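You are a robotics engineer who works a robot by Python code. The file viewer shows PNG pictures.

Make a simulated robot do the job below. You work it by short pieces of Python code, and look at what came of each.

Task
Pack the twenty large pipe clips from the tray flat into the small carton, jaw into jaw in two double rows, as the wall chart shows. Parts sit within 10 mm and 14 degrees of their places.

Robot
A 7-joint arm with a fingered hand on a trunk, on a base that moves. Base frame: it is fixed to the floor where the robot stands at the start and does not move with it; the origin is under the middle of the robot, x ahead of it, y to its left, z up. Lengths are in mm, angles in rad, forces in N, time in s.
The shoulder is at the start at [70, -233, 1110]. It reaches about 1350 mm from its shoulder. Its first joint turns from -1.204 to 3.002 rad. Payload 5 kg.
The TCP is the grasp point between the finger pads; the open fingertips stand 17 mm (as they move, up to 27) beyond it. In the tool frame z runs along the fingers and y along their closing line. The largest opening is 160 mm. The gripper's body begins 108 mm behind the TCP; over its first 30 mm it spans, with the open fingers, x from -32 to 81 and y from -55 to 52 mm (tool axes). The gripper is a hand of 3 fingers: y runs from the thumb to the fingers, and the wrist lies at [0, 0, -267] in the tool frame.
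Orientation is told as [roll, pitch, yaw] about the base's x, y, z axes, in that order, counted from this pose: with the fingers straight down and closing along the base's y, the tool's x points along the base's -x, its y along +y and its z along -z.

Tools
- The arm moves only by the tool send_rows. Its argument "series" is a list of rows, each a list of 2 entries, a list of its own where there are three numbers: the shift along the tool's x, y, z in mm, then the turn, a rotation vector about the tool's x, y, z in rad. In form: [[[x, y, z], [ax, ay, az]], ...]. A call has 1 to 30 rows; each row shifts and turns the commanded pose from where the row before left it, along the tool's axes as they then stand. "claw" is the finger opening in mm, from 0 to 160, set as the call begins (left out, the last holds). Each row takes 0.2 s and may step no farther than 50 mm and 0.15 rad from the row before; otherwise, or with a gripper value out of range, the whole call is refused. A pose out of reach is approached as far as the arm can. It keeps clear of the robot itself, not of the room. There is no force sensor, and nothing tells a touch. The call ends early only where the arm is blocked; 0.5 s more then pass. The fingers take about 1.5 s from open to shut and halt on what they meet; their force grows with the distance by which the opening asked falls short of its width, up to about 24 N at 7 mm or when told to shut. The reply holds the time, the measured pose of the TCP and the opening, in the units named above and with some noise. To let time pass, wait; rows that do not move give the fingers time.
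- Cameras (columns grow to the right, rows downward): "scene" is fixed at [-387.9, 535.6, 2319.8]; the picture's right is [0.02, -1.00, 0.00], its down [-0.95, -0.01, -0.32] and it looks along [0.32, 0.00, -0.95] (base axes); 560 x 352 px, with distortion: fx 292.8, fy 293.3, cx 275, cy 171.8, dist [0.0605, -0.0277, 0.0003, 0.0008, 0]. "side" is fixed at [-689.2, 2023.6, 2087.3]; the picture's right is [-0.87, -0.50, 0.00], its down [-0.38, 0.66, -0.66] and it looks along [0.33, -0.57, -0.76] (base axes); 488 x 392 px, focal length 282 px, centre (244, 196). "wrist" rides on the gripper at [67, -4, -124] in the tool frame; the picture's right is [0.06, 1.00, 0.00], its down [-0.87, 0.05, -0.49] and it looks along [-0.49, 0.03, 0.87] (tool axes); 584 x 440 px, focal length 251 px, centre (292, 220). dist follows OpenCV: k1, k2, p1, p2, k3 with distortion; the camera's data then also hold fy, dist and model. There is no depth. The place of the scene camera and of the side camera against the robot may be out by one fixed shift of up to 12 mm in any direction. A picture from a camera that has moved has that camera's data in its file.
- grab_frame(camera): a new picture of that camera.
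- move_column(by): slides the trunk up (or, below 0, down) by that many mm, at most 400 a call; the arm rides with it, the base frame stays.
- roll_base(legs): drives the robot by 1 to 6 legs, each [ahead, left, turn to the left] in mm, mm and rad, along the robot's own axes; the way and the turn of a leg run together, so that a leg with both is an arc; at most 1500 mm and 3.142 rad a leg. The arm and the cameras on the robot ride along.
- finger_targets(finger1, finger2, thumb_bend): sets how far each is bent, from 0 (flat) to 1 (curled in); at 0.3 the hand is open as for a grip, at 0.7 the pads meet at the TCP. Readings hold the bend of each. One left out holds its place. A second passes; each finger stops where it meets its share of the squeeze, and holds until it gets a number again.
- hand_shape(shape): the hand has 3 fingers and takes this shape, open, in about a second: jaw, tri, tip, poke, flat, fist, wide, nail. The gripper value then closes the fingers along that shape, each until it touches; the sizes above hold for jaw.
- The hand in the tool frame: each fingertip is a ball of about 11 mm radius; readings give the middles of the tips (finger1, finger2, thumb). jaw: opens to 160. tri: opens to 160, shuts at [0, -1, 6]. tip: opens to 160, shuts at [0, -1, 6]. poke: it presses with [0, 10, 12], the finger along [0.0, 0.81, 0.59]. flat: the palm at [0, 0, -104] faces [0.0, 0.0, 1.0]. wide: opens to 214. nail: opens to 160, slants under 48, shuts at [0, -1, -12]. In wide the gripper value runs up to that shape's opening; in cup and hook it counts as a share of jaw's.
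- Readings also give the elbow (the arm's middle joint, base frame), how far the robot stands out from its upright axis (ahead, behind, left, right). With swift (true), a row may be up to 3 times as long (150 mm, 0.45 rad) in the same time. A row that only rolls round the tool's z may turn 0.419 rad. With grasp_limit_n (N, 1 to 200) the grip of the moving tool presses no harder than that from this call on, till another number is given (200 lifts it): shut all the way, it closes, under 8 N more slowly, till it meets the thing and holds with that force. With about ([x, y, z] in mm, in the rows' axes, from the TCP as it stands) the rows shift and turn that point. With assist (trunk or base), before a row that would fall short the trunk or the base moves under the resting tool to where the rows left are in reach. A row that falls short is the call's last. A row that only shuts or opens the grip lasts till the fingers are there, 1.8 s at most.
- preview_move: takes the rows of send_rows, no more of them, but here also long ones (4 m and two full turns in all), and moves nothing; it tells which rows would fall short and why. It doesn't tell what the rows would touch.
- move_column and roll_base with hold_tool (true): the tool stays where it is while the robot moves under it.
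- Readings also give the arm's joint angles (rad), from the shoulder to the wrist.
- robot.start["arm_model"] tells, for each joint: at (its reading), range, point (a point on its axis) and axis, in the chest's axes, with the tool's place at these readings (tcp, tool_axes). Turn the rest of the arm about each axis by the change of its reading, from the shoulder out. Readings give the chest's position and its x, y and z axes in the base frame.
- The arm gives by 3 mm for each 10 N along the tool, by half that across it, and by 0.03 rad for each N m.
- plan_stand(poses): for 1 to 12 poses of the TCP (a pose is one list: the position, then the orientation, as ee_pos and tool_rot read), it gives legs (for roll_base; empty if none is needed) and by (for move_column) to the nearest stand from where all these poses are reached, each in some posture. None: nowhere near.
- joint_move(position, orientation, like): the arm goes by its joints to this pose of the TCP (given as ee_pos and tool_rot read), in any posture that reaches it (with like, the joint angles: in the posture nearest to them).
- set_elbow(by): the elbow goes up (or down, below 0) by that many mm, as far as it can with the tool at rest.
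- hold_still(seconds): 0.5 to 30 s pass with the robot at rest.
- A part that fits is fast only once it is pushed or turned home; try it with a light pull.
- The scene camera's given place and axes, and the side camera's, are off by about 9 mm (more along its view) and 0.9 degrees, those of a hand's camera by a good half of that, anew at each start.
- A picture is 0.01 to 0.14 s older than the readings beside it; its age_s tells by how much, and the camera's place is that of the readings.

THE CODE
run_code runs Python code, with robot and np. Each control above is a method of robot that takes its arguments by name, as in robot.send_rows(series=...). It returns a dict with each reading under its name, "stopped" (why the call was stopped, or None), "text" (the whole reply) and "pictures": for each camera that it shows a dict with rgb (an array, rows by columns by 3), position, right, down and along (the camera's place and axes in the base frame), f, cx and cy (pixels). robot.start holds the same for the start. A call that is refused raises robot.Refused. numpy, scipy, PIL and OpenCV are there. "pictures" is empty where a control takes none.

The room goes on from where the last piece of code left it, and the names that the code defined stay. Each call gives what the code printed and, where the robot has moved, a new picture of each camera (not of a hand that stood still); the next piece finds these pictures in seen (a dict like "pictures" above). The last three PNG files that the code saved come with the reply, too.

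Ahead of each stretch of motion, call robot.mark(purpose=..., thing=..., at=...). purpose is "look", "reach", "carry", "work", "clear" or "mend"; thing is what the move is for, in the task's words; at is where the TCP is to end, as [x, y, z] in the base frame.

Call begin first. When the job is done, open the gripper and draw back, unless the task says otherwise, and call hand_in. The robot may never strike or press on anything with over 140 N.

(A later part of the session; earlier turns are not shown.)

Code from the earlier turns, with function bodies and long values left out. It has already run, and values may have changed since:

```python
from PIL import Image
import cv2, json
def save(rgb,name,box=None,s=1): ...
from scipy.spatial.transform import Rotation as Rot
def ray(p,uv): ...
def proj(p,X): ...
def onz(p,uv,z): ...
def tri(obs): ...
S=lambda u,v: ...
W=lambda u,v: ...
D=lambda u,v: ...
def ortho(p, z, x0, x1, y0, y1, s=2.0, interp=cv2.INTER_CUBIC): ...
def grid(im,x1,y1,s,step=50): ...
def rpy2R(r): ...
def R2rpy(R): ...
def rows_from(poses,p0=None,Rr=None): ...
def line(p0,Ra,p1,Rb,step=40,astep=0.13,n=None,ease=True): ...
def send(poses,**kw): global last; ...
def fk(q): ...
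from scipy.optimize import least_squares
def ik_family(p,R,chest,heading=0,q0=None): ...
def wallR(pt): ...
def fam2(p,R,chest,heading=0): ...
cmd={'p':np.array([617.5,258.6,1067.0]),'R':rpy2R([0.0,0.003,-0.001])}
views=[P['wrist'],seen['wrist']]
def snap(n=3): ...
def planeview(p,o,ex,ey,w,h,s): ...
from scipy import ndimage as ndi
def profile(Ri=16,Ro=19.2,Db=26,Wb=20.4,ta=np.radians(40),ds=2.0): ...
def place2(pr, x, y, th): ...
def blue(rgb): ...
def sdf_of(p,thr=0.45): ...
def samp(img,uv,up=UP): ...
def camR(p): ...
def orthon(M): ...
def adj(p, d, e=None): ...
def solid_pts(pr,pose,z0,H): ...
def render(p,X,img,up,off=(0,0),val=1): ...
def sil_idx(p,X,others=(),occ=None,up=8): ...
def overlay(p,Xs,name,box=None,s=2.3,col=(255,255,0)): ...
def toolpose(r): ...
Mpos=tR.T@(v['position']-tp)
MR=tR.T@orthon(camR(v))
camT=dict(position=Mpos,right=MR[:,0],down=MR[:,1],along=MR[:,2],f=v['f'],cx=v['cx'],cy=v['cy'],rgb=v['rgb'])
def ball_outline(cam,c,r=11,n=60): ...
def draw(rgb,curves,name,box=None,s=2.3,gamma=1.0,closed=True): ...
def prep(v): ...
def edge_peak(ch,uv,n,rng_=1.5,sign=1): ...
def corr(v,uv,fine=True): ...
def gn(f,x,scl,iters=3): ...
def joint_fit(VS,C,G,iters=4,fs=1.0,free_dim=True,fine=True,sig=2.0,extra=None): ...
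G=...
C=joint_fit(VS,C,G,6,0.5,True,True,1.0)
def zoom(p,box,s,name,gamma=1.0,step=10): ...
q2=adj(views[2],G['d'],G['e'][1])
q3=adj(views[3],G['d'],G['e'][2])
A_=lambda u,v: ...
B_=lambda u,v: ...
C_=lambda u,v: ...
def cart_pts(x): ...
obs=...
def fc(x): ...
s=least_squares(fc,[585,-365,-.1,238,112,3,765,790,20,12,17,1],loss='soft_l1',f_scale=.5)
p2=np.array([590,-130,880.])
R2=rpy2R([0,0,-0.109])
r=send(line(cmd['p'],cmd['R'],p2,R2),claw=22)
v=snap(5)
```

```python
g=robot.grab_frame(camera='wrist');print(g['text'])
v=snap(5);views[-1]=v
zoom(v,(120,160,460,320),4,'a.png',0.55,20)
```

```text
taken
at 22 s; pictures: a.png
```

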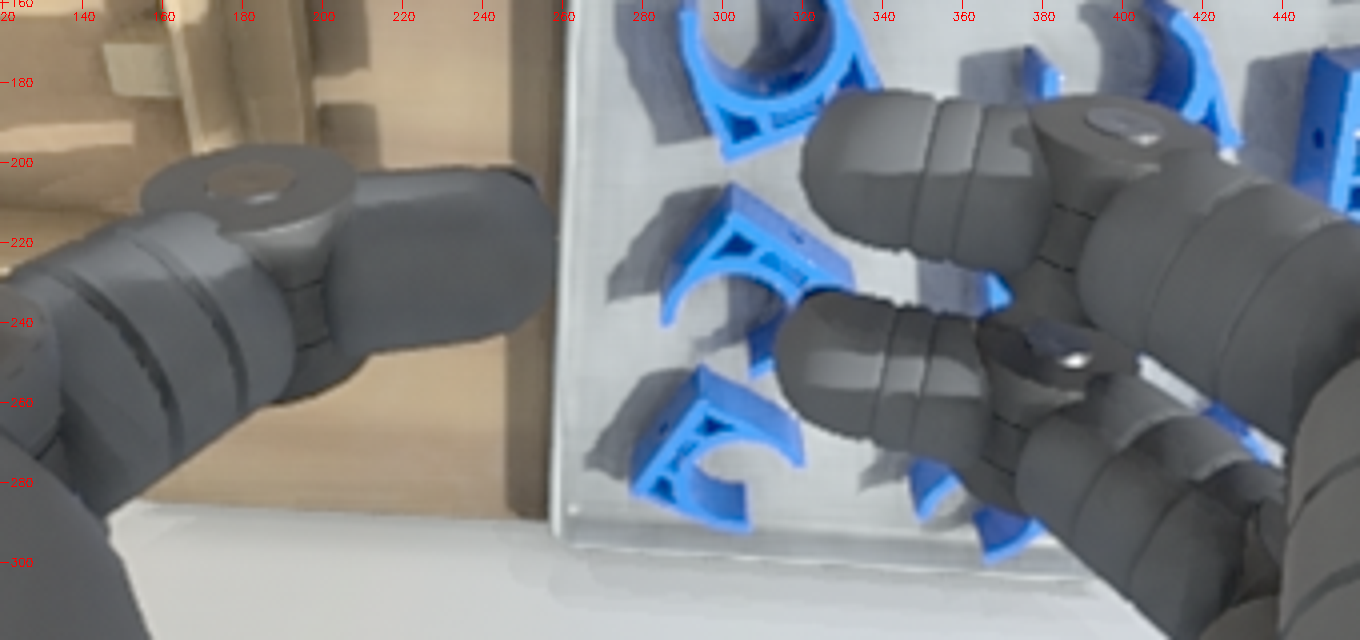

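```python
p2=np.array([565,-110,845.])
robot.mark(purpose='reach',thing='first pipe clip',at=p2.tolist())
r=robot.hand_shape(shape='tip');print(r['fingertips'],r['bend'],r['finger_gap'])
r=send(line(cmd['p'],cmd['R'],p2,R2,n=9),claw=22);print(r['text'])
v=snap(5);views.append(v);v['r']=r
draw(v['rgb'],[ball_outline(adj(camT,G['d']),c) for c in r['fingertips']],'a.png',None,2.3,0.6)
```

```text
[[14.9, 87.9, 6.6], [-15.2, 87.9, 6.3], [0.1, -90.6, 5.7]] [0.31, 0.31, 0.32] 158.2
t 25.3 pos [565.8, -109.2, 845.1] err [0.8 0.8 0.1] [ 0.001 -0.004  0.004] gap 28.0 stop None
time: 25.3
ee_pos: [565.8, -109.2, 845.1]
tool_rot: [0.001, -0.004, -0.105]
finger_gap: 28.0
shape: tip
bend: [0.64, 0.64, 0.62]
fingertips: [[15.2, 23.5, 7.1], [-15.4, 22.9, 7.2], [0.1, -30.0, 5.3]]
joint angles: [1.754, 1.3, -2.142, 2.019, -1.19, -0.131, 0.787]
elbow: [251.9, -347.5, 1369.8]
joints allow a turn about the tool's z of: [2.094, -3.84]
trunk travel left (down, up): [-750.0, 190.0]
robot x, y, heading: [-1.0, 418.5, 0.003]
stands out: [642.0, 280.0, 280.0, 866.0]
chest position: [2.8, 411.5, 1357.6]
chest axes: [[1.0, 0.0019, -0.0031], [-0.0019, 1.0, 0.0058], [0.0031, -0.0058, 1.0]]
at 25 s; pictures: scene, wrist, side, a.png
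```

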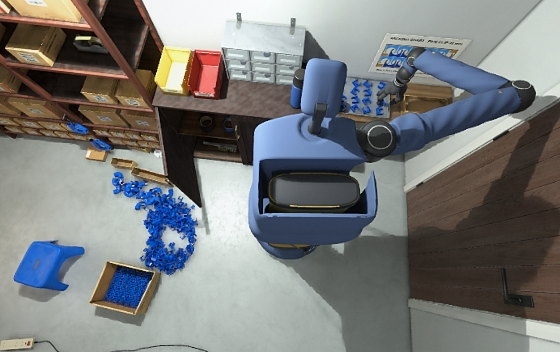

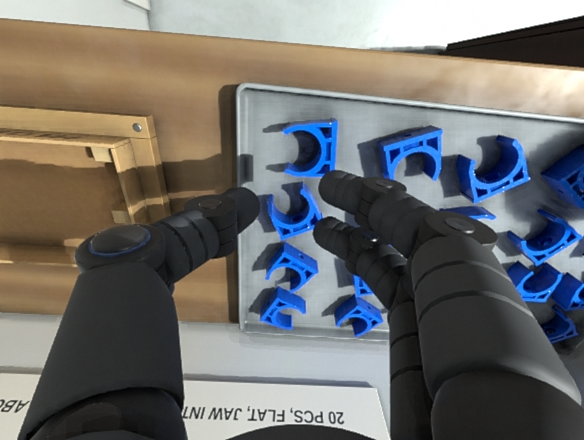

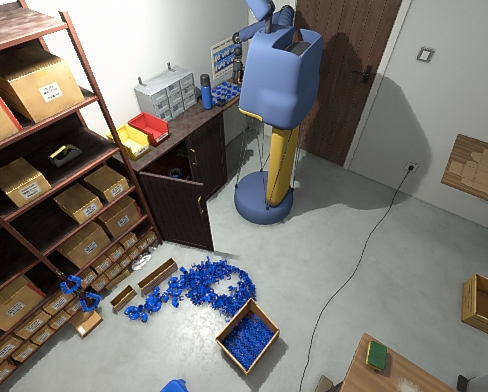

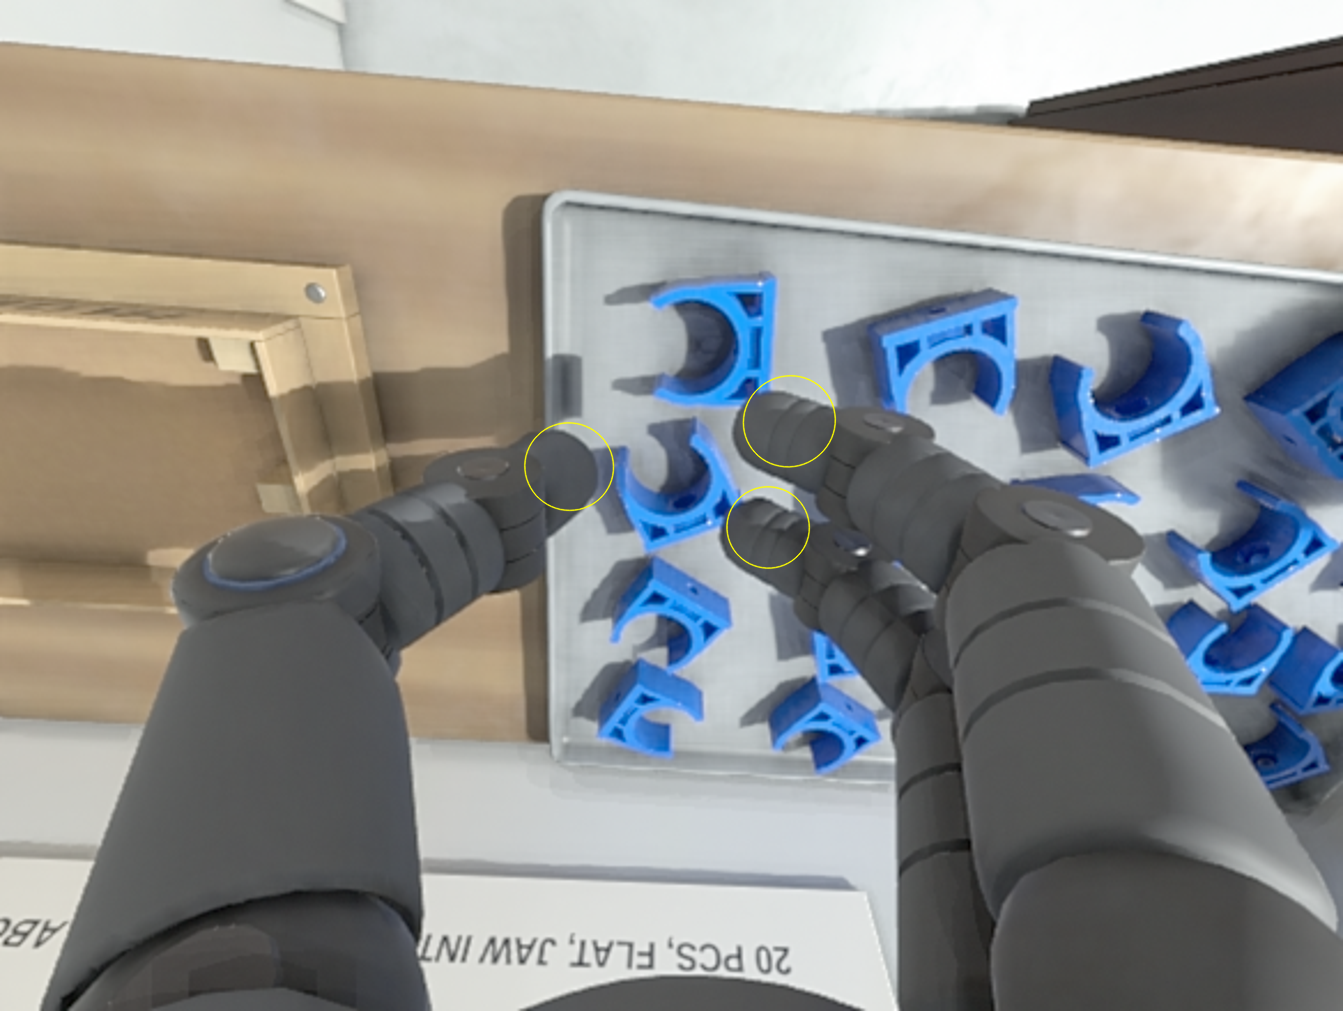

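```python
v=snap(5);views[-1]=v
cq=adj(camT,G['d'])
def onx(p,uv,x):
    d=ray(p,uv);return (p['position']+d*((x-p['position'][0])/d[:,0])[:,None])[0]
zoom(v,(60,150,300,330),5.5,'a.png',0.5,20)
zoom(v,(290,150,530,330),5.5,'b.png',0.5,20)
zoom(v,(0,0,584,440),2.3,'c.png',0.6,20)
print(robot.preview_move(series=[[[0,0,0],[0,0,0]]])['text'], cmd['p'])
```

```text
every row is in reach
fingertips at the last pose, as now bent (base frame): [[553.0, -84.0, 838.0], [583.0, -87.0, 838.0], [563.0, -138.0, 840.0]] [ 565. -110.  845.]
at 25 s; pictures: scene, wrist, side, a.png, b.png, c.png
```

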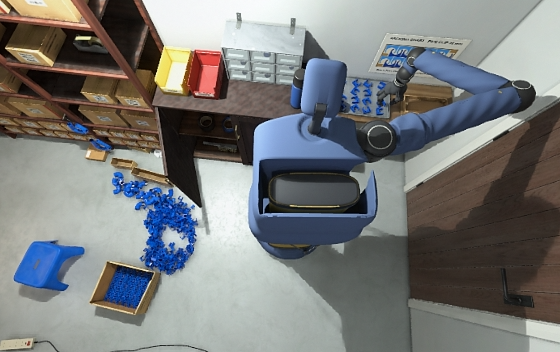

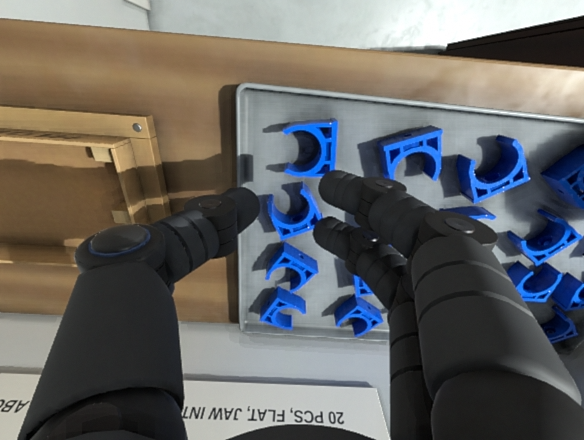

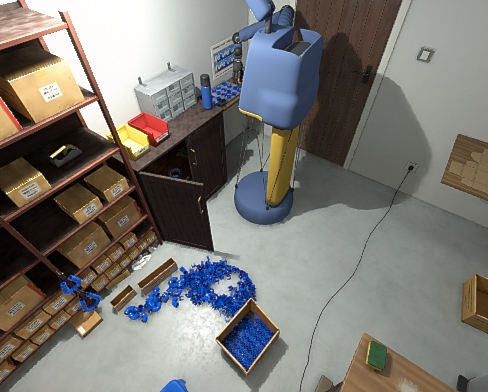

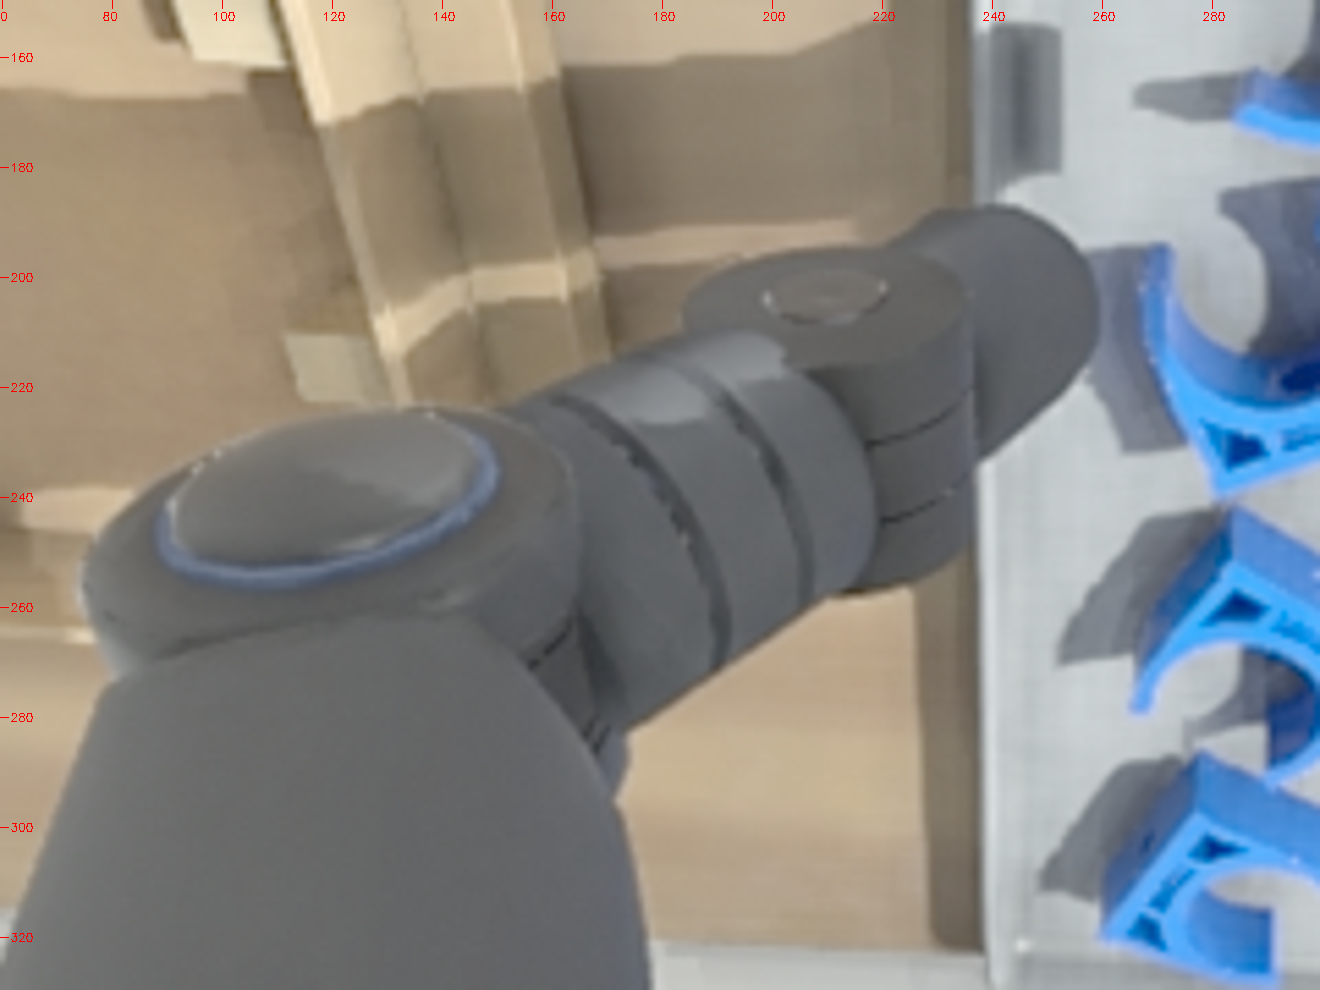

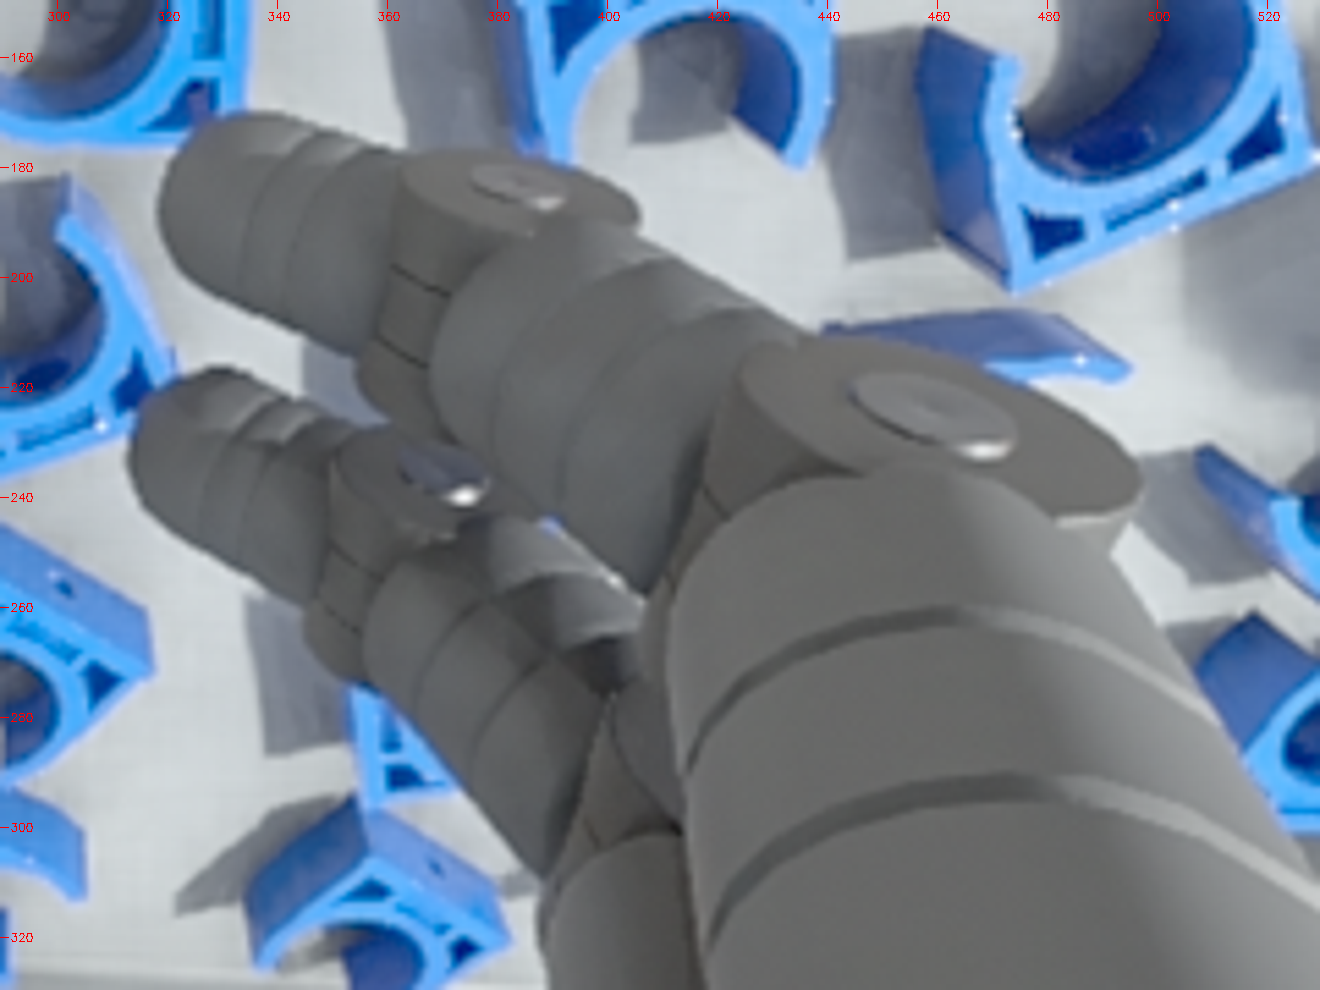

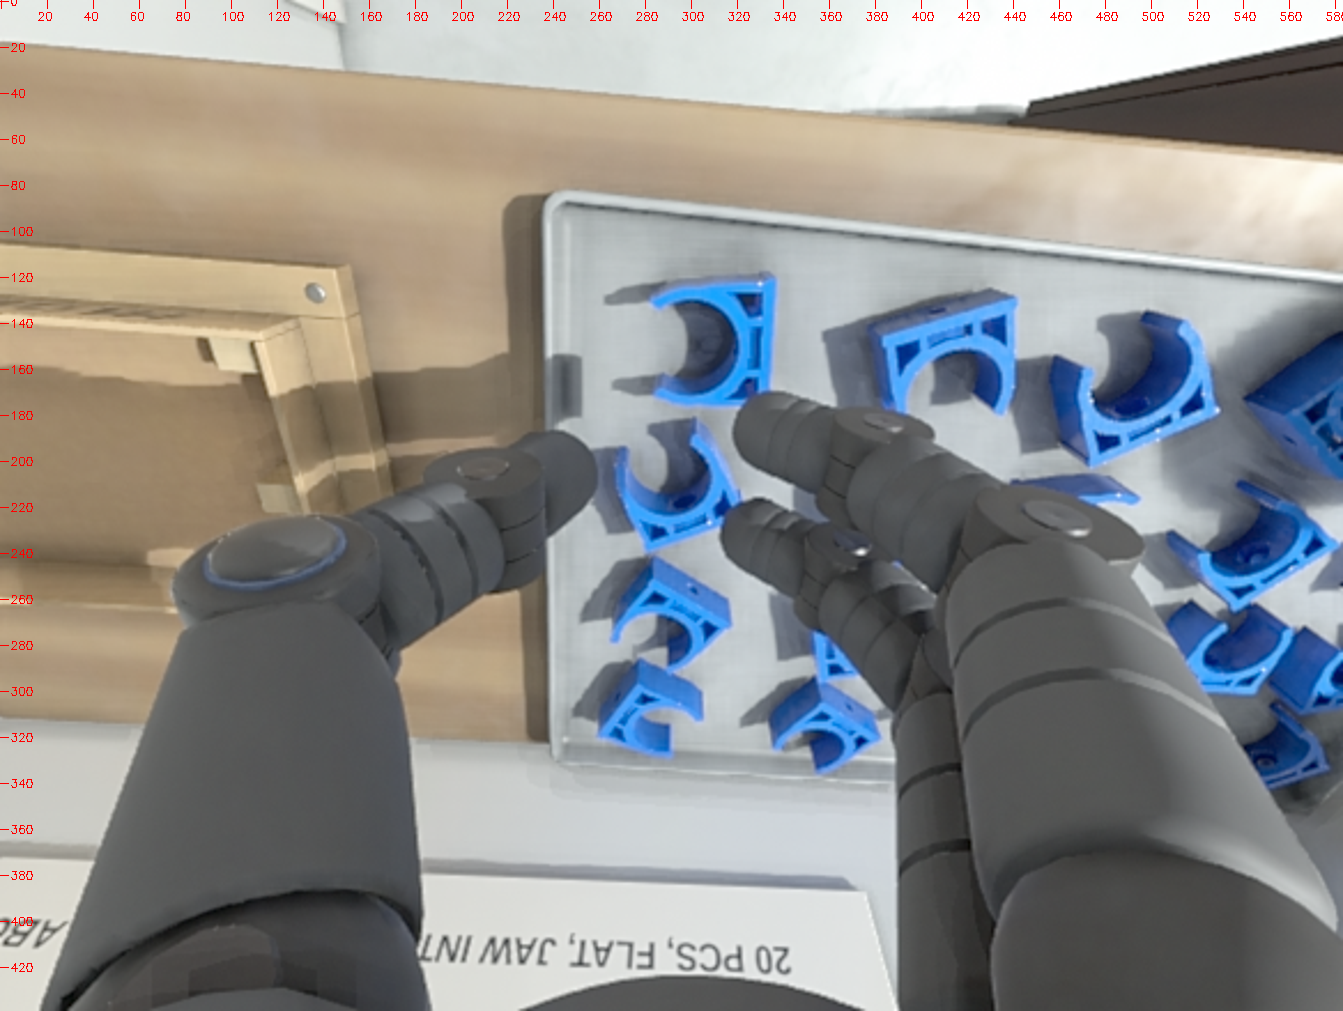

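```python
def polymask(polys):
    m=np.zeros((440,584),np.uint8);cv2.fillPoly(m,[np.array(p,np.int32) for p in polys],1);return m.astype(np.float32)
occ_tip=polymask([[(0,440),(70,245),(180,190),(245,182),(264,200),(240,260),(185,300),(190,440)],[(314,180),(335,165),(410,175),(500,220),(584,380),(584,440),(385,440),(385,320),(308,245),(310,215),(330,208)]])
occ_nail=polymask([[(0,440),(25,245),(155,190),(255,195),(264,220),(250,250),(155,295),(185,440)],[(315,190),(335,177),(425,178),(550,240),(584,300),(584,440),(395,440),(405,325),(308,265),(310,230),(330,220)]])
views[4]['occ']=occ_nail;views[5]['occ']=occ_tip
for v in views[4:6]: prep(v)
VS=views[1:6];G['e']=np.r_[G['e'],np.zeros((2,6))]
C=joint_fit(VS,C,G,2,1.5,True,False);C=joint_fit(VS,C,G,4,0.5,True,True,1.0)
print(np.round(G['e'],4))
cq=adj(camT,G['d']);print(cq['position'])
for x in (25,26,27,28): print(x,onx(cq,[384,183.7],x).round(1),onx(cq,[370,236.4],x-30.4).round(1),onx(cq,[459.5,224.4],x+2).round(1), 'hub r',(onx(cq,[405.5,188],x)-onx(cq,[362.5,180],x)).round(1),(onx(cq,[496,237],x+2)-onx(cq,[423.5,217],x+2)).round(1))
for x in (12,14,16): print(x,onx(cq,[209.7,203.5],x).round(1),onx(cq,[119.1,241.9],x+4).round(1),(onx(cq,[236,202],x)-onx(cq,[183.5,207],x)).round(1),(onx(cq,[163,236],x+4)-onx(cq,[74.5,254],x+4)).round(1))
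print('tips',onx(cq,[334,186.5],15.2).round(1),onx(cq,[327,231],-15.4).round(1),onx(cq,[241.5,205],0).round(1))
qs=[adj(v,G['d'],G['e'][k]) for k,v in enumerate(VS)]
print('tray corners');
print(tri([(qs[1],np.array([143/2.3-.5,31/2.3-.5])),(qs[3],np.array([619/2.3-.5,113/2.3-.5])),(qs[4],np.array([551/2.3-.5,198/2.3-.5]))]))
print(tri([(qs[2],np.array([583.5-488/2.3,439.5-527/2.3])),(qs[3],np.array([597/2.3-.5,679/2.3-.5])),(qs[4],np.array([554/2.3-.5,760/2.3-.5]))]))
print('chart corner',tri([(qs[1],np.array([531/2.3-.5,680/2.3-.5])),(qs[3],np.array([891/2.3-.5,791/2.3-.5])),(qs[4],np.array([865/2.3-.5,892/2.3-.5]))]))
zs=757.5
print('wall line',onz(qs[4],[[10/2.3,719/2.3],[540/2.3,742/2.3]],zs).round(1),onz(qs[2],[[583.5-520/2.3,439.5-541/2.3],[583.5-970/2.3,439.5-571/2.3]],zs).round(1),onz(qs[0],[[295,229]],zs).round(1))
print('right edge',onz(qs[2],[[30+0/7,228/7],[30+610/7,1190/7]],zs).round(1))
```

```text
0 6487 rms 0.586 [ -0.503  -0.754   0.599  -0.007  -0.003  -0.005 763.659  16.79   15.722  19.061  27.261  20.327   0.614   0.116]
1 6505 rms 0.601 [ -0.505  -0.793   0.776  -0.008  -0.003  -0.005 763.706  16.762  15.673  18.976  27.235  20.242   0.6     0.104]
0 6502 rms 0.235 [ -0.488  -1.066  -0.097  -0.008  -0.003  -0.006 763.625  17.095  15.847  19.034  27.331  20.375   0.623   0.042]
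1 6502 rms 0.228 [ -0.479  -1.021  -0.276  -0.007  -0.003  -0.006 763.36   17.191  15.928  19.123  27.384  20.457   0.636   0.055]
2 6473 rms 0.223 [ -0.457  -1.019  -0.417  -0.006  -0.002  -0.006 763.279  17.234  15.977  19.175  27.382  20.492   0.643   0.066]
3 6480 rms 0.221 [ -0.468  -1.053  -0.525  -0.006  -0.002  -0.006 763.26   17.259  16.006  19.199  27.358  20.504   0.647   0.072]
[[ 0.1416  0.029   0.2145 -0.0011 -0.0004  0.0007]
 [-0.0679  0.0144 -0.4126 -0.0003 -0.      0.0005]
 [ 0.0533  0.2727 -0.0875  0.0004 -0.0002  0.0007]
 [-0.054  -0.0414  0.4564  0.0008 -0.0008 -0.0009]
 [-0.073  -0.2747 -0.1709 -0.0006  0.0007 -0.0002]]
[  66.43696246   -7.42304411 -125.55837275]
25 [ 25.   38.3 -13.5] [ -5.4  38.6 -12.9] [ 27.   51.  -52.9] hub r [ 0.  18.4 -6.9] [  0.   18.3 -10.5]
26 [ 26.   37.2 -16.2] [ -4.4  38.  -14.4] [ 28.   49.5 -54.8] hub r [ 0.  17.9 -6.8] [  0.   17.8 -10.3]
27 [ 27.   36.1 -18.9] [ -3.4  37.3 -16. ] [ 29.   48.1 -56.6] hub r [ 0.  17.5 -6.6] [  0.   17.3 -10. ]
28 [ 28.   35.  -21.6] [ -2.4  36.7 -17.6] [ 30.   46.6 -58.4] hub r [ 0.  17.1 -6.4] [ 0.  16.9 -9.7]
12 [ 12.  -43.1 -19.9] [ 16.  -60.7 -58.7] [ 0.  21.9  8.3] [ 0.  20.8 11.9]
14 [ 14.  -41.7 -23.7] [ 18.  -58.6 -61.4] [ 0.  21.1  8. ] [ 0.  20.  11.5]
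16 [ 16.  -40.4 -27.6] [ 20.  -56.4 -64. ] [ 0.  20.3  7.7] [ 0.  19.1 11. ]
tips [15.2 18.3  3.5] [-15.4  19.    6.1] [  0.  -32.9   4. ]
tray corners
(array([ 505.29681112, -146.31717583,  773.67216121]), [array([ 0. , -0.1]), array([0.2, 0.1]), array([-0.2,  0. ])])
(array([ 762.6232547 , -180.59841064,  776.2367048 ]), [array([ 0.1, -0.6]), array([-0.5,  0.2]), array([0.5, 0.7])])
chart corner (array([787.48654136, -32.40399944, 829.12816948]), [array([-0.,  0.]), array([ 0.1, -0. ]), array([-0.1, -0. ])])
wall line [[ 743.7 -478.4  757.5]
 [ 772.  -193.1  757.5]] [[ 771.6 -198.6  757.5]
 [ 738.3 -514.7  757.5]] [[818.6 274.4 757.5]]
right edge [[ 523.6 -538.8  757.5]
 [ 692.3 -560.5  757.5]]
at 25 s; pictures: none, as the robot has not moved
```

```python
Mtrue=np.array([67,-4.3,-124.2])
def mount_prior(d): return (adj(camT,d)['position']-Mtrue)/0.4
C=joint_fit(VS,C,G,3,0.5,True,True,1.0,mount_prior)
print(adj(camT,G['d'])['position'])
PRf=profile(*G['dim'],ds=1.0);H=17.2
from matplotlib.path import Path
gs=0.25;gu=np.arange(-90,90,gs)
img=np.zeros((len(gu),len(gu)),np.uint8);cv2.fillPoly(img,[np.round((PRf+90)/gs*16).astype(np.int32)],1,8,4)
CS=((ndi.distance_transform_edt(1-img)-ndi.distance_transform_edt(img))*gs).astype(np.float32)
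def toclip(xy,c):
    v=np.array([np.cos(c[2]),np.sin(c[2])]);u=np.array([v[1],-v[0]]);d=xy-c[:2];return np.c_[d@u,d@v]
def d2clip(xy,c):
    w=toclip(xy,c);return ndi.map_coordinates(CS,[(w[:,1]+90)/gs,(w[:,0]+90)/gs],order=1,mode='constant',cval=70)
def comb(d2,dz): return np.where((d2>0)&(dz>0),np.hypot(d2,dz),np.maximum(d2,dz))
def dclip(X,c,z0): return comb(d2clip(X[:,:2],c),X[:,2]-(z0+H))
RT,RF=11.8,10.5
def hand_spheres(gap,yf=None,yt=None):
    yf=11+gap/2 if yf is None else yf; yt=-12-gap/2 if yt is None else yt
    S_=[]
    def cap(a,b,r,n):
        for t in np.linspace(0,1,n): S_.append(np.r_[np.array(a)*(1-t)+np.array(b)*t,r])
    sf=np.radians(52-0.24*gap);st=np.radians(33-0.28*gap)
    for x in(15.2,-15.2):
        T=np.array([x,yf,6.7]);Hb=T+26*np.array([0,np.sin(sf),-np.cos(sf)]);M=[x,48+gap*.2,-52]
        cap(T,Hb,RF,7);cap(Hb,M,11.5,6);cap(M,[x,38,-105],13,6)
    T=np.array([0,yt,5.3]);Hb=T+26*np.array([0,-np.sin(st),-np.cos(st)]);M=[0,-51-gap*.22,-58]
    cap(T,Hb,RT,7);cap(Hb,M,13,6);cap(M,[0,-38,-110],16,6)
    nf=len(S_)
    for x in(-15,15):
        for y in(-35,32): cap([x,y,-124],[x,y,-150],20,2)
    for y in(-18,10): cap([69,y,-120],[69,y,-138],13,2)
    cap([0,0,-170],[0,0,-250],42,4);cap([0,0,-267],[0,0,-350],60,3)
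    return np.array(S_)
PH=-0.109
eA=np.array([np.cos(PH),np.sin(PH)]);eB=np.array([-np.sin(PH),np.cos(PH)])
def droom(X):
    a=X[:,:2]@eA;b=X[:,:2]@eB
    back=793*np.cos(PH)-a; right=b-(np.array([523.6,-538.8])@eB)
    cab=comb(np.array([526,312])@eB-b,X[:,2]-900)
    return np.minimum(np.minimum(back,right),cab)
tr0=np.array([505.3,-146.3]);trA=(np.array([762.6,-180.6])-tr0)@eA;trB=(np.array([556.7,271.])-tr0)@eB
def dtray(X):
    a=(X[:,:2]-tr0)@eA;b=(X[:,:2]-tr0)@eB
    ins=np.minimum(np.minimum(a,trA-a),np.minimum(b,trB-b))
    return comb(np.abs(ins-1.5)-3,X[:,2]-776)
def grip_tool(c,z0,kind,hc=16.,gam=np.radians(5),off=-1.5,lat=0.):
    # returns TCP position and yaw; kind +1/-1: arm grip on that side, 0: base grip
    v=np.array([np.cos(c[2]),np.sin(c[2])]);u=np.array([v[1],-v[0]])
    if kind==0: y=-v;xy=c[:2]+y*21.5+u*lat
    else:
        y=kind*u*np.cos(gam)+v*np.sin(gam);l=-kind*u*np.sin(gam)+v*np.cos(gam);xy=c[:2]+y*16.6+l*off
    return np.r_[xy,z0+hc+6.2],np.arctan2(y[1],y[0])-np.pi/2
def world(S_,p,R): return S_[:,:3]@R.T+p
def tray_clear(i,kind,gap,C=None):
    p,ps=grip_tool(C[i],G['z0'],kind);S_=hand_spheres(gap);X=world(S_,p,rpy2R([0,0,ps]))
    dd={j:(dclip(X,C[j],G['z0'])-S_[:,3]).min() for j in range(len(C)) if j!=i and np.linalg.norm(C[j,:2]-p[:2])<110}
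    return (droom(X)-S_[:,3]).min(),(dtray(X)-S_[:,3]).min(),{j:round(d,1) for j,d in dd.items() if d<2.5},np.degrees(ps),(dclip(X,C[i],G['z0'])-S_[:,3]).min()
for i in range(20):
    print(i,np.round(C[i,:2]),round(np.degrees(C[i,2])))
    for k in(1,-1,0):
        a=tray_clear(i,k,9 if k else 18,C);print('    ',k,'room %.0f rim %.1f'%a[:2],{j:float(d) for j,d in a[2].items()},'psi %.0f'%((a[3]+110)%360-110),'own %.1f'%a[4])
```

```text
0 6470 rms 0.22 [  2.628  -1.995   0.438  -0.006  -0.001  -0.007 761.965  17.282  16.016  19.206  27.323  20.504   0.649   0.078]
1 6467 rms 0.219 [  2.628  -2.      0.438  -0.006  -0.001  -0.007 761.92   17.314  16.025  19.213  27.299  20.507   0.651   0.084]
2 6463 rms 0.218 [  2.629  -2.002   0.438  -0.006  -0.001  -0.007 761.893  17.336  16.03   19.215  27.279  20.512   0.653   0.089]
[  66.98057468   -4.35537187 -124.25040138]
Traceback (most recent call last):
  File "code25", line 7, in <module>
    from matplotlib.path import Path
ModuleNotFoundError: No module named 'matplotlib'
at 25 s; pictures: none, as the robot has not moved
```

```python
gs=0.25;gu=np.arange(-90,90,gs)
img=np.zeros((len(gu),len(gu)),np.uint8);cv2.fillPoly(img,[np.round((PRf+90)/gs*16).astype(np.int32)],1,8,4)
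CS=((ndi.distance_transform_edt(1-img)-ndi.distance_transform_edt(img))*gs).astype(np.float32)
def toclip(xy,c):
    v=np.array([np.cos(c[2]),np.sin(c[2])]);u=np.array([v[1],-v[0]]);d=xy-c[:2];return np.c_[d@u,d@v]
def d2clip(xy,c):
    w=toclip(xy,c);return ndi.map_coordinates(CS,[(w[:,1]+90)/gs,(w[:,0]+90)/gs],order=1,mode='constant',cval=70)
def comb(d2,dz): return np.where((d2>0)&(dz>0),np.hypot(d2,dz),np.maximum(d2,dz))
def dclip(X,c,z0): return comb(d2clip(X[:,:2],c),X[:,2]-(z0+H))
RT,RF=11.8,10.5
def hand_spheres(gap,yf=None,yt=None):
    yf=11+gap/2 if yf is None else yf; yt=-12-gap/2 if yt is None else yt
    S_=[]
    def cap(a,b,r,n):
        for t in np.linspace(0,1,n): S_.append(np.r_[np.array(a)*(1-t)+np.array(b)*t,r])
    sf=np.radians(52-0.24*gap);st=np.radians(33-0.28*gap)
    for x in(15.2,-15.2):
        T=np.array([x,yf,6.7]);Hb=T+26*np.array([0,np.sin(sf),-np.cos(sf)]);M=[x,48+gap*.2,-52]
        cap(T,Hb,RF,7);cap(Hb,M,11.5,6);cap(M,[x,38,-105],13,6)
    T=np.array([0,yt,5.3]);Hb=T+26*np.array([0,-np.sin(st),-np.cos(st)]);M=[0,-51-gap*.22,-58]
    cap(T,Hb,RT,7);cap(Hb,M,13,6);cap(M,[0,-38,-110],16,6)
    for x in(-15,15):
        for y in(-35,32): cap([x,y,-124],[x,y,-150],20,2)
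    for y in(-18,10): cap([69,y,-120],[69,y,-138],13,2)
    cap([0,0,-170],[0,0,-250],42,4);cap([0,0,-267],[0,0,-350],60,3)
    return np.array(S_)
PH=-0.109
eA=np.array([np.cos(PH),np.sin(PH)]);eB=np.array([-np.sin(PH),np.cos(PH)])
def droom(X):
    a=X[:,:2]@eA;b=X[:,:2]@eB
    back=793*np.cos(PH)-a; right=b-(np.array([523.6,-536])@eB)
    cab=comb(np.array([526,314])@eB-b,X[:,2]-900)
    return np.minimum(np.minimum(back,right),cab)
tr0=np.array([505.0,-143.3]);trA=(np.array([762.3,-177.6])-tr0)@eA;trB=(np.array([556.7,273.])-tr0)@eB
def dtray(X):
    a=(X[:,:2]-tr0)@eA;b=(X[:,:2]-tr0)@eB
    ins=np.minimum(np.minimum(a,trA-a),np.minimum(b,trB-b))
    return comb(np.abs(ins-1.5)-3,X[:,2]-774.5)
def grip_tool(c,z0,kind,hc=16.,gam=np.radians(5),off=-1.5,lat=0.):
    v=np.array([np.cos(c[2]),np.sin(c[2])]);u=np.array([v[1],-v[0]])
    if kind==0: y=-v;xy=c[:2]+y*21.5+u*lat
    else:
        y=kind*u*np.cos(gam)+v*np.sin(gam);l=-kind*u*np.sin(gam)+v*np.cos(gam);xy=c[:2]+y*16.6+l*off
    return np.r_[xy,z0+hc+6.2],np.arctan2(y[1],y[0])-np.pi/2
def world(S_,p,R): return S_[:,:3]@R.T+p
def tray_clear(i,kind,gap,C=None):
    p,ps=grip_tool(C[i],G['z0'],kind);S_=hand_spheres(gap);X=world(S_,p,rpy2R([0,0,ps]))
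    dd={j:(dclip(X,C[j],G['z0'])-S_[:,3]).min() for j in range(len(C)) if j!=i and np.linalg.norm(C[j,:2]-p[:2])<110}
    return (droom(X)-S_[:,3]).min(),(dtray(X)-S_[:,3]).min(),{j:round(d,1) for j,d in dd.items() if d<2.5},np.degrees(ps),(dclip(X,C[i],G['z0'])-S_[:,3]).min()
for i in range(20):
    print(i,np.round(C[i,:2]),round(np.degrees(C[i,2])))
    for k in(1,-1,0):
        a=tray_clear(i,k,11 if k else 19,C);print('    ',k,'room %.0f rim %.1f'%a[:2],{j:float(d) for j,d in a[2].items()},'psi %.0f'%((a[3]+110)%360-110),'own %.1f'%a[4])
```

```text
0 [765. 186.] -147
     1 room -2 rim 9.7 {5: -7.0} psi 38 own 0.9
     -1 room -39 rim -7.6 {1: -5.8} psi 208 own 0.9
     0 room -32 rim -5.4 {} psi -57 own 3.5
1 [767. 109.] -58
     1 room -23 rim 10.5 {} psi 127 own 0.9
     -1 room -39 rim -5.9 {} psi -63 own 0.9
     0 room -9 rim 10.5 {6: 1.3} psi 32 own 3.5
2 [754.  19.] -54
     1 room -23 rim 13.4 {3: -5.9} psi 131 own 0.9
     -1 room -34 rim -5.7 {} psi -59 own 0.9
     0 room -5 rim 13.0 {7: -9.9} psi 36 own 3.5
3 [752. -46.] -41
     1 room -36 rim 9.7 {} psi 144 own 0.9
     -1 room -34 rim -4.3 {} psi -46 own 0.9
     0 room -8 rim 8.4 {8: -3.8} psi 49 own 3.5
4 [ 735. -118.] 57
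     1 room -36 rim -7.5 {} psi 242 own 0.9
     -1 room -2 rim 16.1 {9: -7.7} psi 52 own 0.9
     0 room -28 rim -7.4 {} psi 147 own 3.5
5 [703. 199.] -170
     1 room 14 rim 2.9 {10: 2.5} psi 15 own 0.9
     -1 room 24 rim 34.7 {6: -5.8} psi 185 own 0.9
     0 room 8 rim 16.1 {0: -9.3} psi -80 own 3.5
6 [689. 137.] 175
     1 room 58 rim 54.1 {5: -5.0, 10: -0.2} psi -0 own 0.9
     -1 room 35 rim 77.8 {} psi 170 own 0.9
     0 room 32 rim 34.4 {1: -6.3} psi -95 own 3.5
7 [685.  35.] -130
     1 room 62 rim 73.0 {12: -11.2} psi 55 own 0.9
     -1 room 33 rim 36.6 {2: -6.0, 8: 1.1} psi 225 own 0.9
     0 room 39 rim 41.5 {} psi -40 own 3.5
8 [680. -23.] 99
     1 room 29 rim 32.3 {3: -3.3} psi -76 own 0.9
     -1 room 58 rim 70.4 {13: -5.5} psi 94 own 0.9
     0 room 22 rim 55.2 {} psi 189 own 3.5
9 [ 678. -120.] -38
     1 room 28 rim -7.2 {} psi 147 own 0.9
     -1 room 33 rim 24.0 {4: -2.5} psi -43 own 0.9
     0 room 57 rim 25.3 {14: -2.2} psi 52 own 3.5
10 [652. 214.] 85
     1 room 4 rim 16.4 {5: 1.8} psi -90 own 0.9
     -1 room 50 rim 18.3 {15: -6.7} psi 80 own 0.9
     0 room 37 rim 29.2 {} psi 175 own 3.5
11 [634. 116.] -129
     1 room 121 rim 35.7 {16: -9.4} psi 56 own 0.9
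     -1 room 93 rim 76.4 {} psi 226 own 0.9
     0 room 99 rim 74.3 {6: -2.4} psi -39 own 3.5
12 [629.  55.] 97
     1 room 87 rim 74.2 {7: -9.1} psi -78 own 0.9
     -1 room 116 rim 35.7 {17: -7.4} psi 92 own 0.9
     0 room 82 rim 81.8 {13: -3.8} psi 187 own 3.5
13 [613. -27.] -155
     1 room 125 rim 40.0 {12: 0.6, 18: -4.1} psi 30 own 0.9
     -1 room 88 rim 60.8 {14: 1.8} psi 200 own 0.9
     0 room 93 rim 70.6 {8: -9.1} psi -65 own 3.5
14 [ 597. -112.] -159
     1 room 130 rim 23.4 {19: -11.1} psi 26 own 0.9
     -1 room 94 rim -7.4 {} psi 196 own 0.9
     0 room 98 rim 25.2 {9: -5.3} psi -69 own 3.5
15 [590. 209.] -98
     1 room 60 rim -3.1 {} psi 87 own 0.9
     -1 room 14 rim 26.1 {10: -7.2} psi -103 own 0.9
     0 room 11 rim 0.5 {} psi -8 own 3.5
16 [572. 136.] 140
     1 room 94 rim 20.8 {} psi -35 own 0.9
     -1 room 128 rim -7.6 {} psi 135 own 0.9
     0 room 103 rim 19.0 {11: -9.3} psi 230 own 3.5
17 [564.  47.] -152
     1 room 182 rim -6.9 {} psi 33 own 0.9
     -1 room 145 rim 22.8 {18: -7.8} psi 203 own 0.9
     0 room 150 rim 21.0 {12: -9.5} psi -62 own 3.5
18 [570. -13.] 15
     1 room 135 rim 31.8 {13: 2.5} psi 200 own 0.9
     -1 room 167 rim 9.8 {17: -5.6} psi 10 own 0.9
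     0 room 173 rim -7.5 {} psi 105 own 3.5
19 [ 550. -103.] -91
     1 room 178 rim -7.6 {} psi 94 own 0.9
     -1 room 150 rim 17.0 {14: -6.1} psi -96 own 0.9
     0 room 172 rim 6.7 {} psi -1 own 3.5
at 25 s; pictures: none, as the robot has not moved
```

```python
def SR(s): # state: x,y,z,psi,tiltx,tilty
    return Rot.from_rotvec([s[4],s[5],0]).as_matrix()@rpy2R([0,0,s[3]])
st=np.r_[cmd['p'],-0.109,0,0]
def path(way,rad=25,vmax=46,v0=9,v1=5,acc=9):
    Wt=np.array([1,1,1,320,320,320.]);w=[np.array(a,float)*Wt for a in way]
    w=[w[0]]+[b for a,b in zip(w[:-1],w[1:]) if np.linalg.norm(b-a)>1e-6]
    nrm=lambda d:np.maximum(np.linalg.norm(d[...,:3],axis=-1),np.linalg.norm(d[...,3:],axis=-1))
    pts=[w[0]]
    for k in range(1,len(w)-1):
        a,b,c=w[k-1],w[k],w[k+1];la,lc=nrm(b-a),nrm(c-b)
        ra=min(rad if k==1 else 2.4*rad,la*.5);rc=min(rad if k==len(w)-2 else 2.4*rad,lc*.5)
        s0=b+(a-b)*ra/la;s1=b+(c-b)*rc/lc
        for t in np.linspace(0,1,12): pts.append((1-t)**2*s0+2*t*(1-t)*b+t*t*s1)
    pts.append(w[-1]);pts=np.array(pts)
    L=np.r_[0,np.cumsum(nrm(np.diff(pts,axis=0)))]
    if L[-1]<1e-6: return [np.array(way[-1],float)]
    ss=np.linspace(0,L[-1],400);vv=np.minimum(vmax,np.minimum(np.sqrt(v0**2+2*acc*ss),np.sqrt(v1**2+2*acc*.7*(L[-1]-ss))))
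    T=np.r_[0,np.cumsum(np.diff(ss)/(.5*(vv[1:]+vv[:-1])))];n=int(np.ceil(T[-1]))
    sk=np.interp(np.linspace(0,T[-1],n+1)[1:],T,ss)
    return [np.array([np.interp(s,L,pts[:,j]) for j in range(6)])/Wt for s in sk]
LOG=[]
def go(way,pad=0,claw=None,lim=None,**kw):
    global st
    ss=path([st]+list(way),**kw) if len(way) else []
    ss=ss+[ss[-1] if ss else st]*pad
    args={}
    if claw is not None: args['claw']=claw
    if lim is not None: args['grasp_limit_n']=lim
    if len(ss)>30:
        ss=path([st]+list(way),**{**kw,'acc':16,'vmax':47.5})
    while ss:
        part,ss=ss[:30],ss[30:]
        r=send([(s[:3],SR(s)) for s in part],**args);args={}
        if r['stopped']: raise RuntimeError(r['text'])
        st=part[-1].copy()
    print('   tips',r['fingertips'],'q',np.round(r['joint angles'],2).tolist(),'elbow clr',round(wallR(np.array(r['elbow']))))
    LOG.append((st.copy(),r));return r
def wrap(psi,lo_=-105): return np.radians((np.degrees(psi)-lo_)%360+lo_)
p,ps=grip_tool(C[16],G['z0'],1);g16=np.r_[p,wrap(ps),0,0]
hov=g16+[0,0,24,0,0,0]
robot.mark(purpose='reach',thing='pipe clip',at=p.tolist())
r=go([hov+[0,0,25,0,0,0],hov],claw=11)
v=snap(4);v['r']=r;views.append(v)
Xs=[solid_pts(profile(*G['dim']),c,G['z0'],G['H']) for c in C]
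overlay(adj(v,G['d']),Xs,'a.png',(140,60,460,300),4)
```

```text
t 28.1 pos [583.7, 151.4, 808.1] err [0.8 2.4 0. ] [-0.001  0.003  0.001] gap 10.7 stop None
   tips [[15.1, 15.6, 5.9], [-15.3, 15.9, 5.9], [0.2, -18.0, 4.7]] q [1.59, 0.86, -2.06, 2.11, -1.16, -0.23, 1.83] elbow clr 323
at 28 s; pictures: scene, wrist, side, a.png
```

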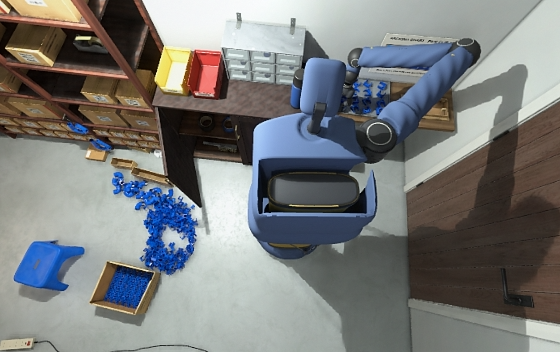

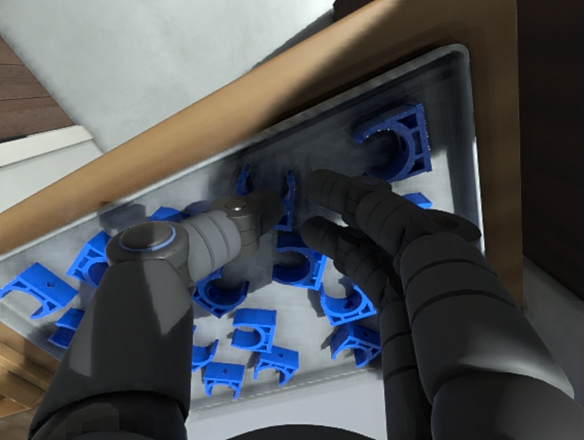

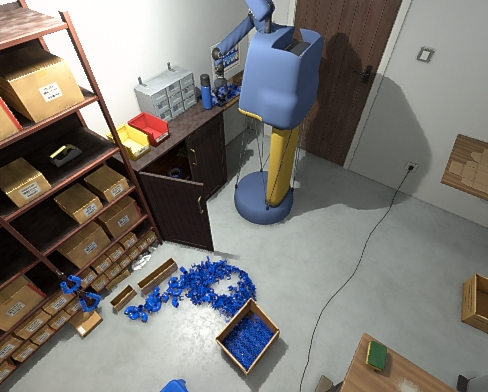

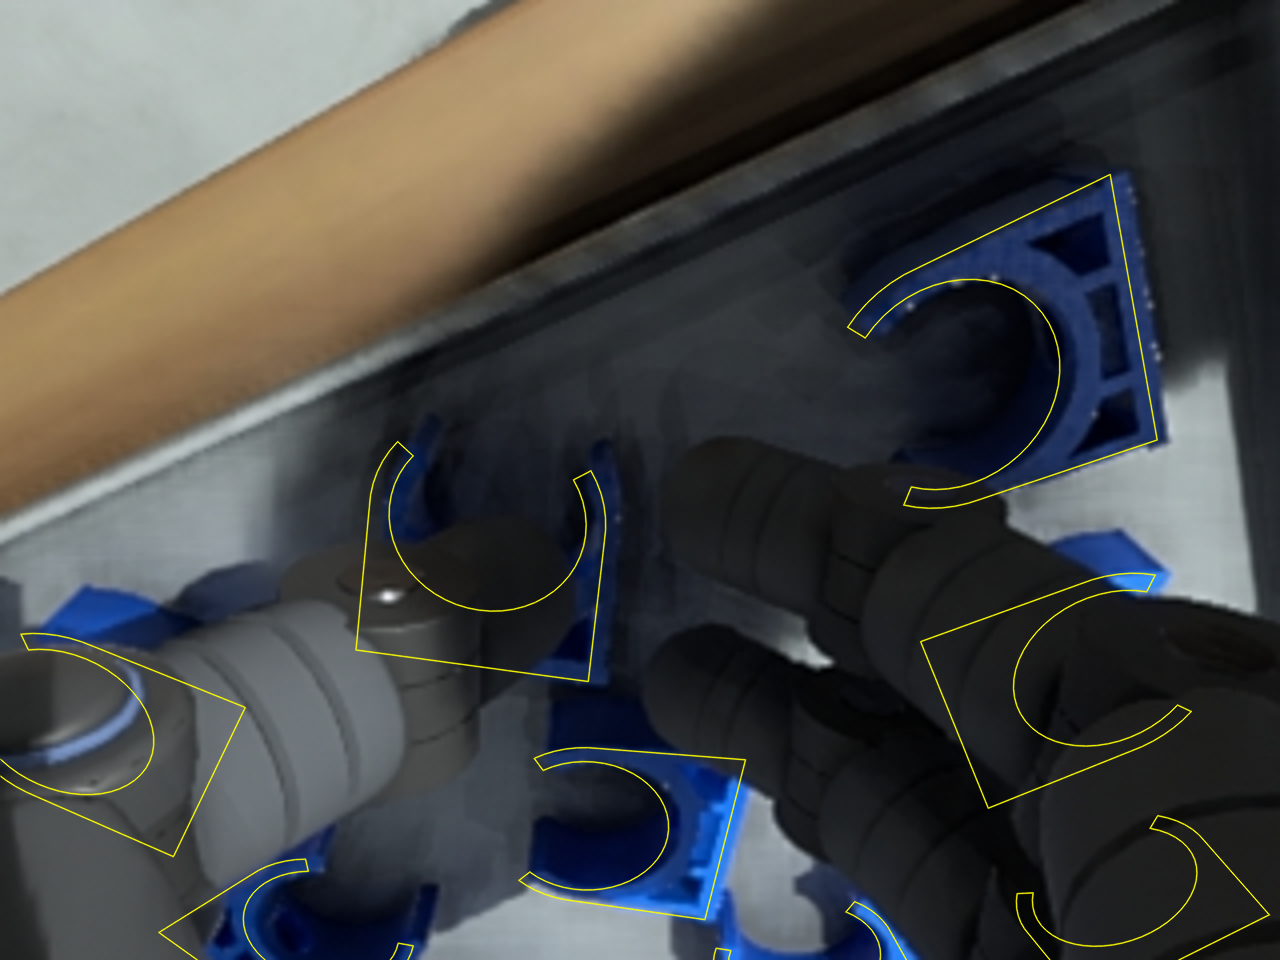

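```python
print(v['poss'])
v2=snap(4);print(v2['poss'])
def tcp_of(v):
    R=orthon(camR(v))@MR.T;return v['position']-R@Mpos,R
print(tcp_of(v2)[0],R2rpy(tcp_of(v2)[1]),st)
print(np.abs(v2['rgb']-v['rgb']).mean(), cv2.phaseCorrelate(v['rgb'][:170].mean(2),v2['rgb'][:170].mean(2)))
def overlay(p,Xs,name,box=None,s=2.3,gamma=0.6,bottom=False):
    cs=[]
    for X in Xs:
        n=len(X)//4
        if ((X-p['position'])@p['along']).min()<20: continue
        cs.append(proj(p,X[:n]))
        if bottom: cs.append((proj(p,X[n:2*n]),(255,0,0)))
    draw(p['rgb'],cs,name,box,s,gamma)
overlay(adj(v2,G['d']),Xs,'a.png',None,2.4)
```

```text
[[527.7 184.5 932.4]
 [527.7 184.5 932.4]
 [527.7 184.5 932.4]
 [527.7 184.5 932.4]]
[[527.7 184.5 932.4]
 [527.7 184.5 932.4]
 [527.7 184.5 932.4]
 [527.7 184.5 932.4]]
[584.66641015 152.69981963 806.56381028] [-0.00000014  0.00331334 -0.61482729] [582.85031269 149.01187947 808.09288282  -0.6154054    0.           0.        ]
5.154033701743462 ((0.013844794640704094, -0.002075946498223402), 0.9976775747754136)
at 28 s; pictures: a.png
```

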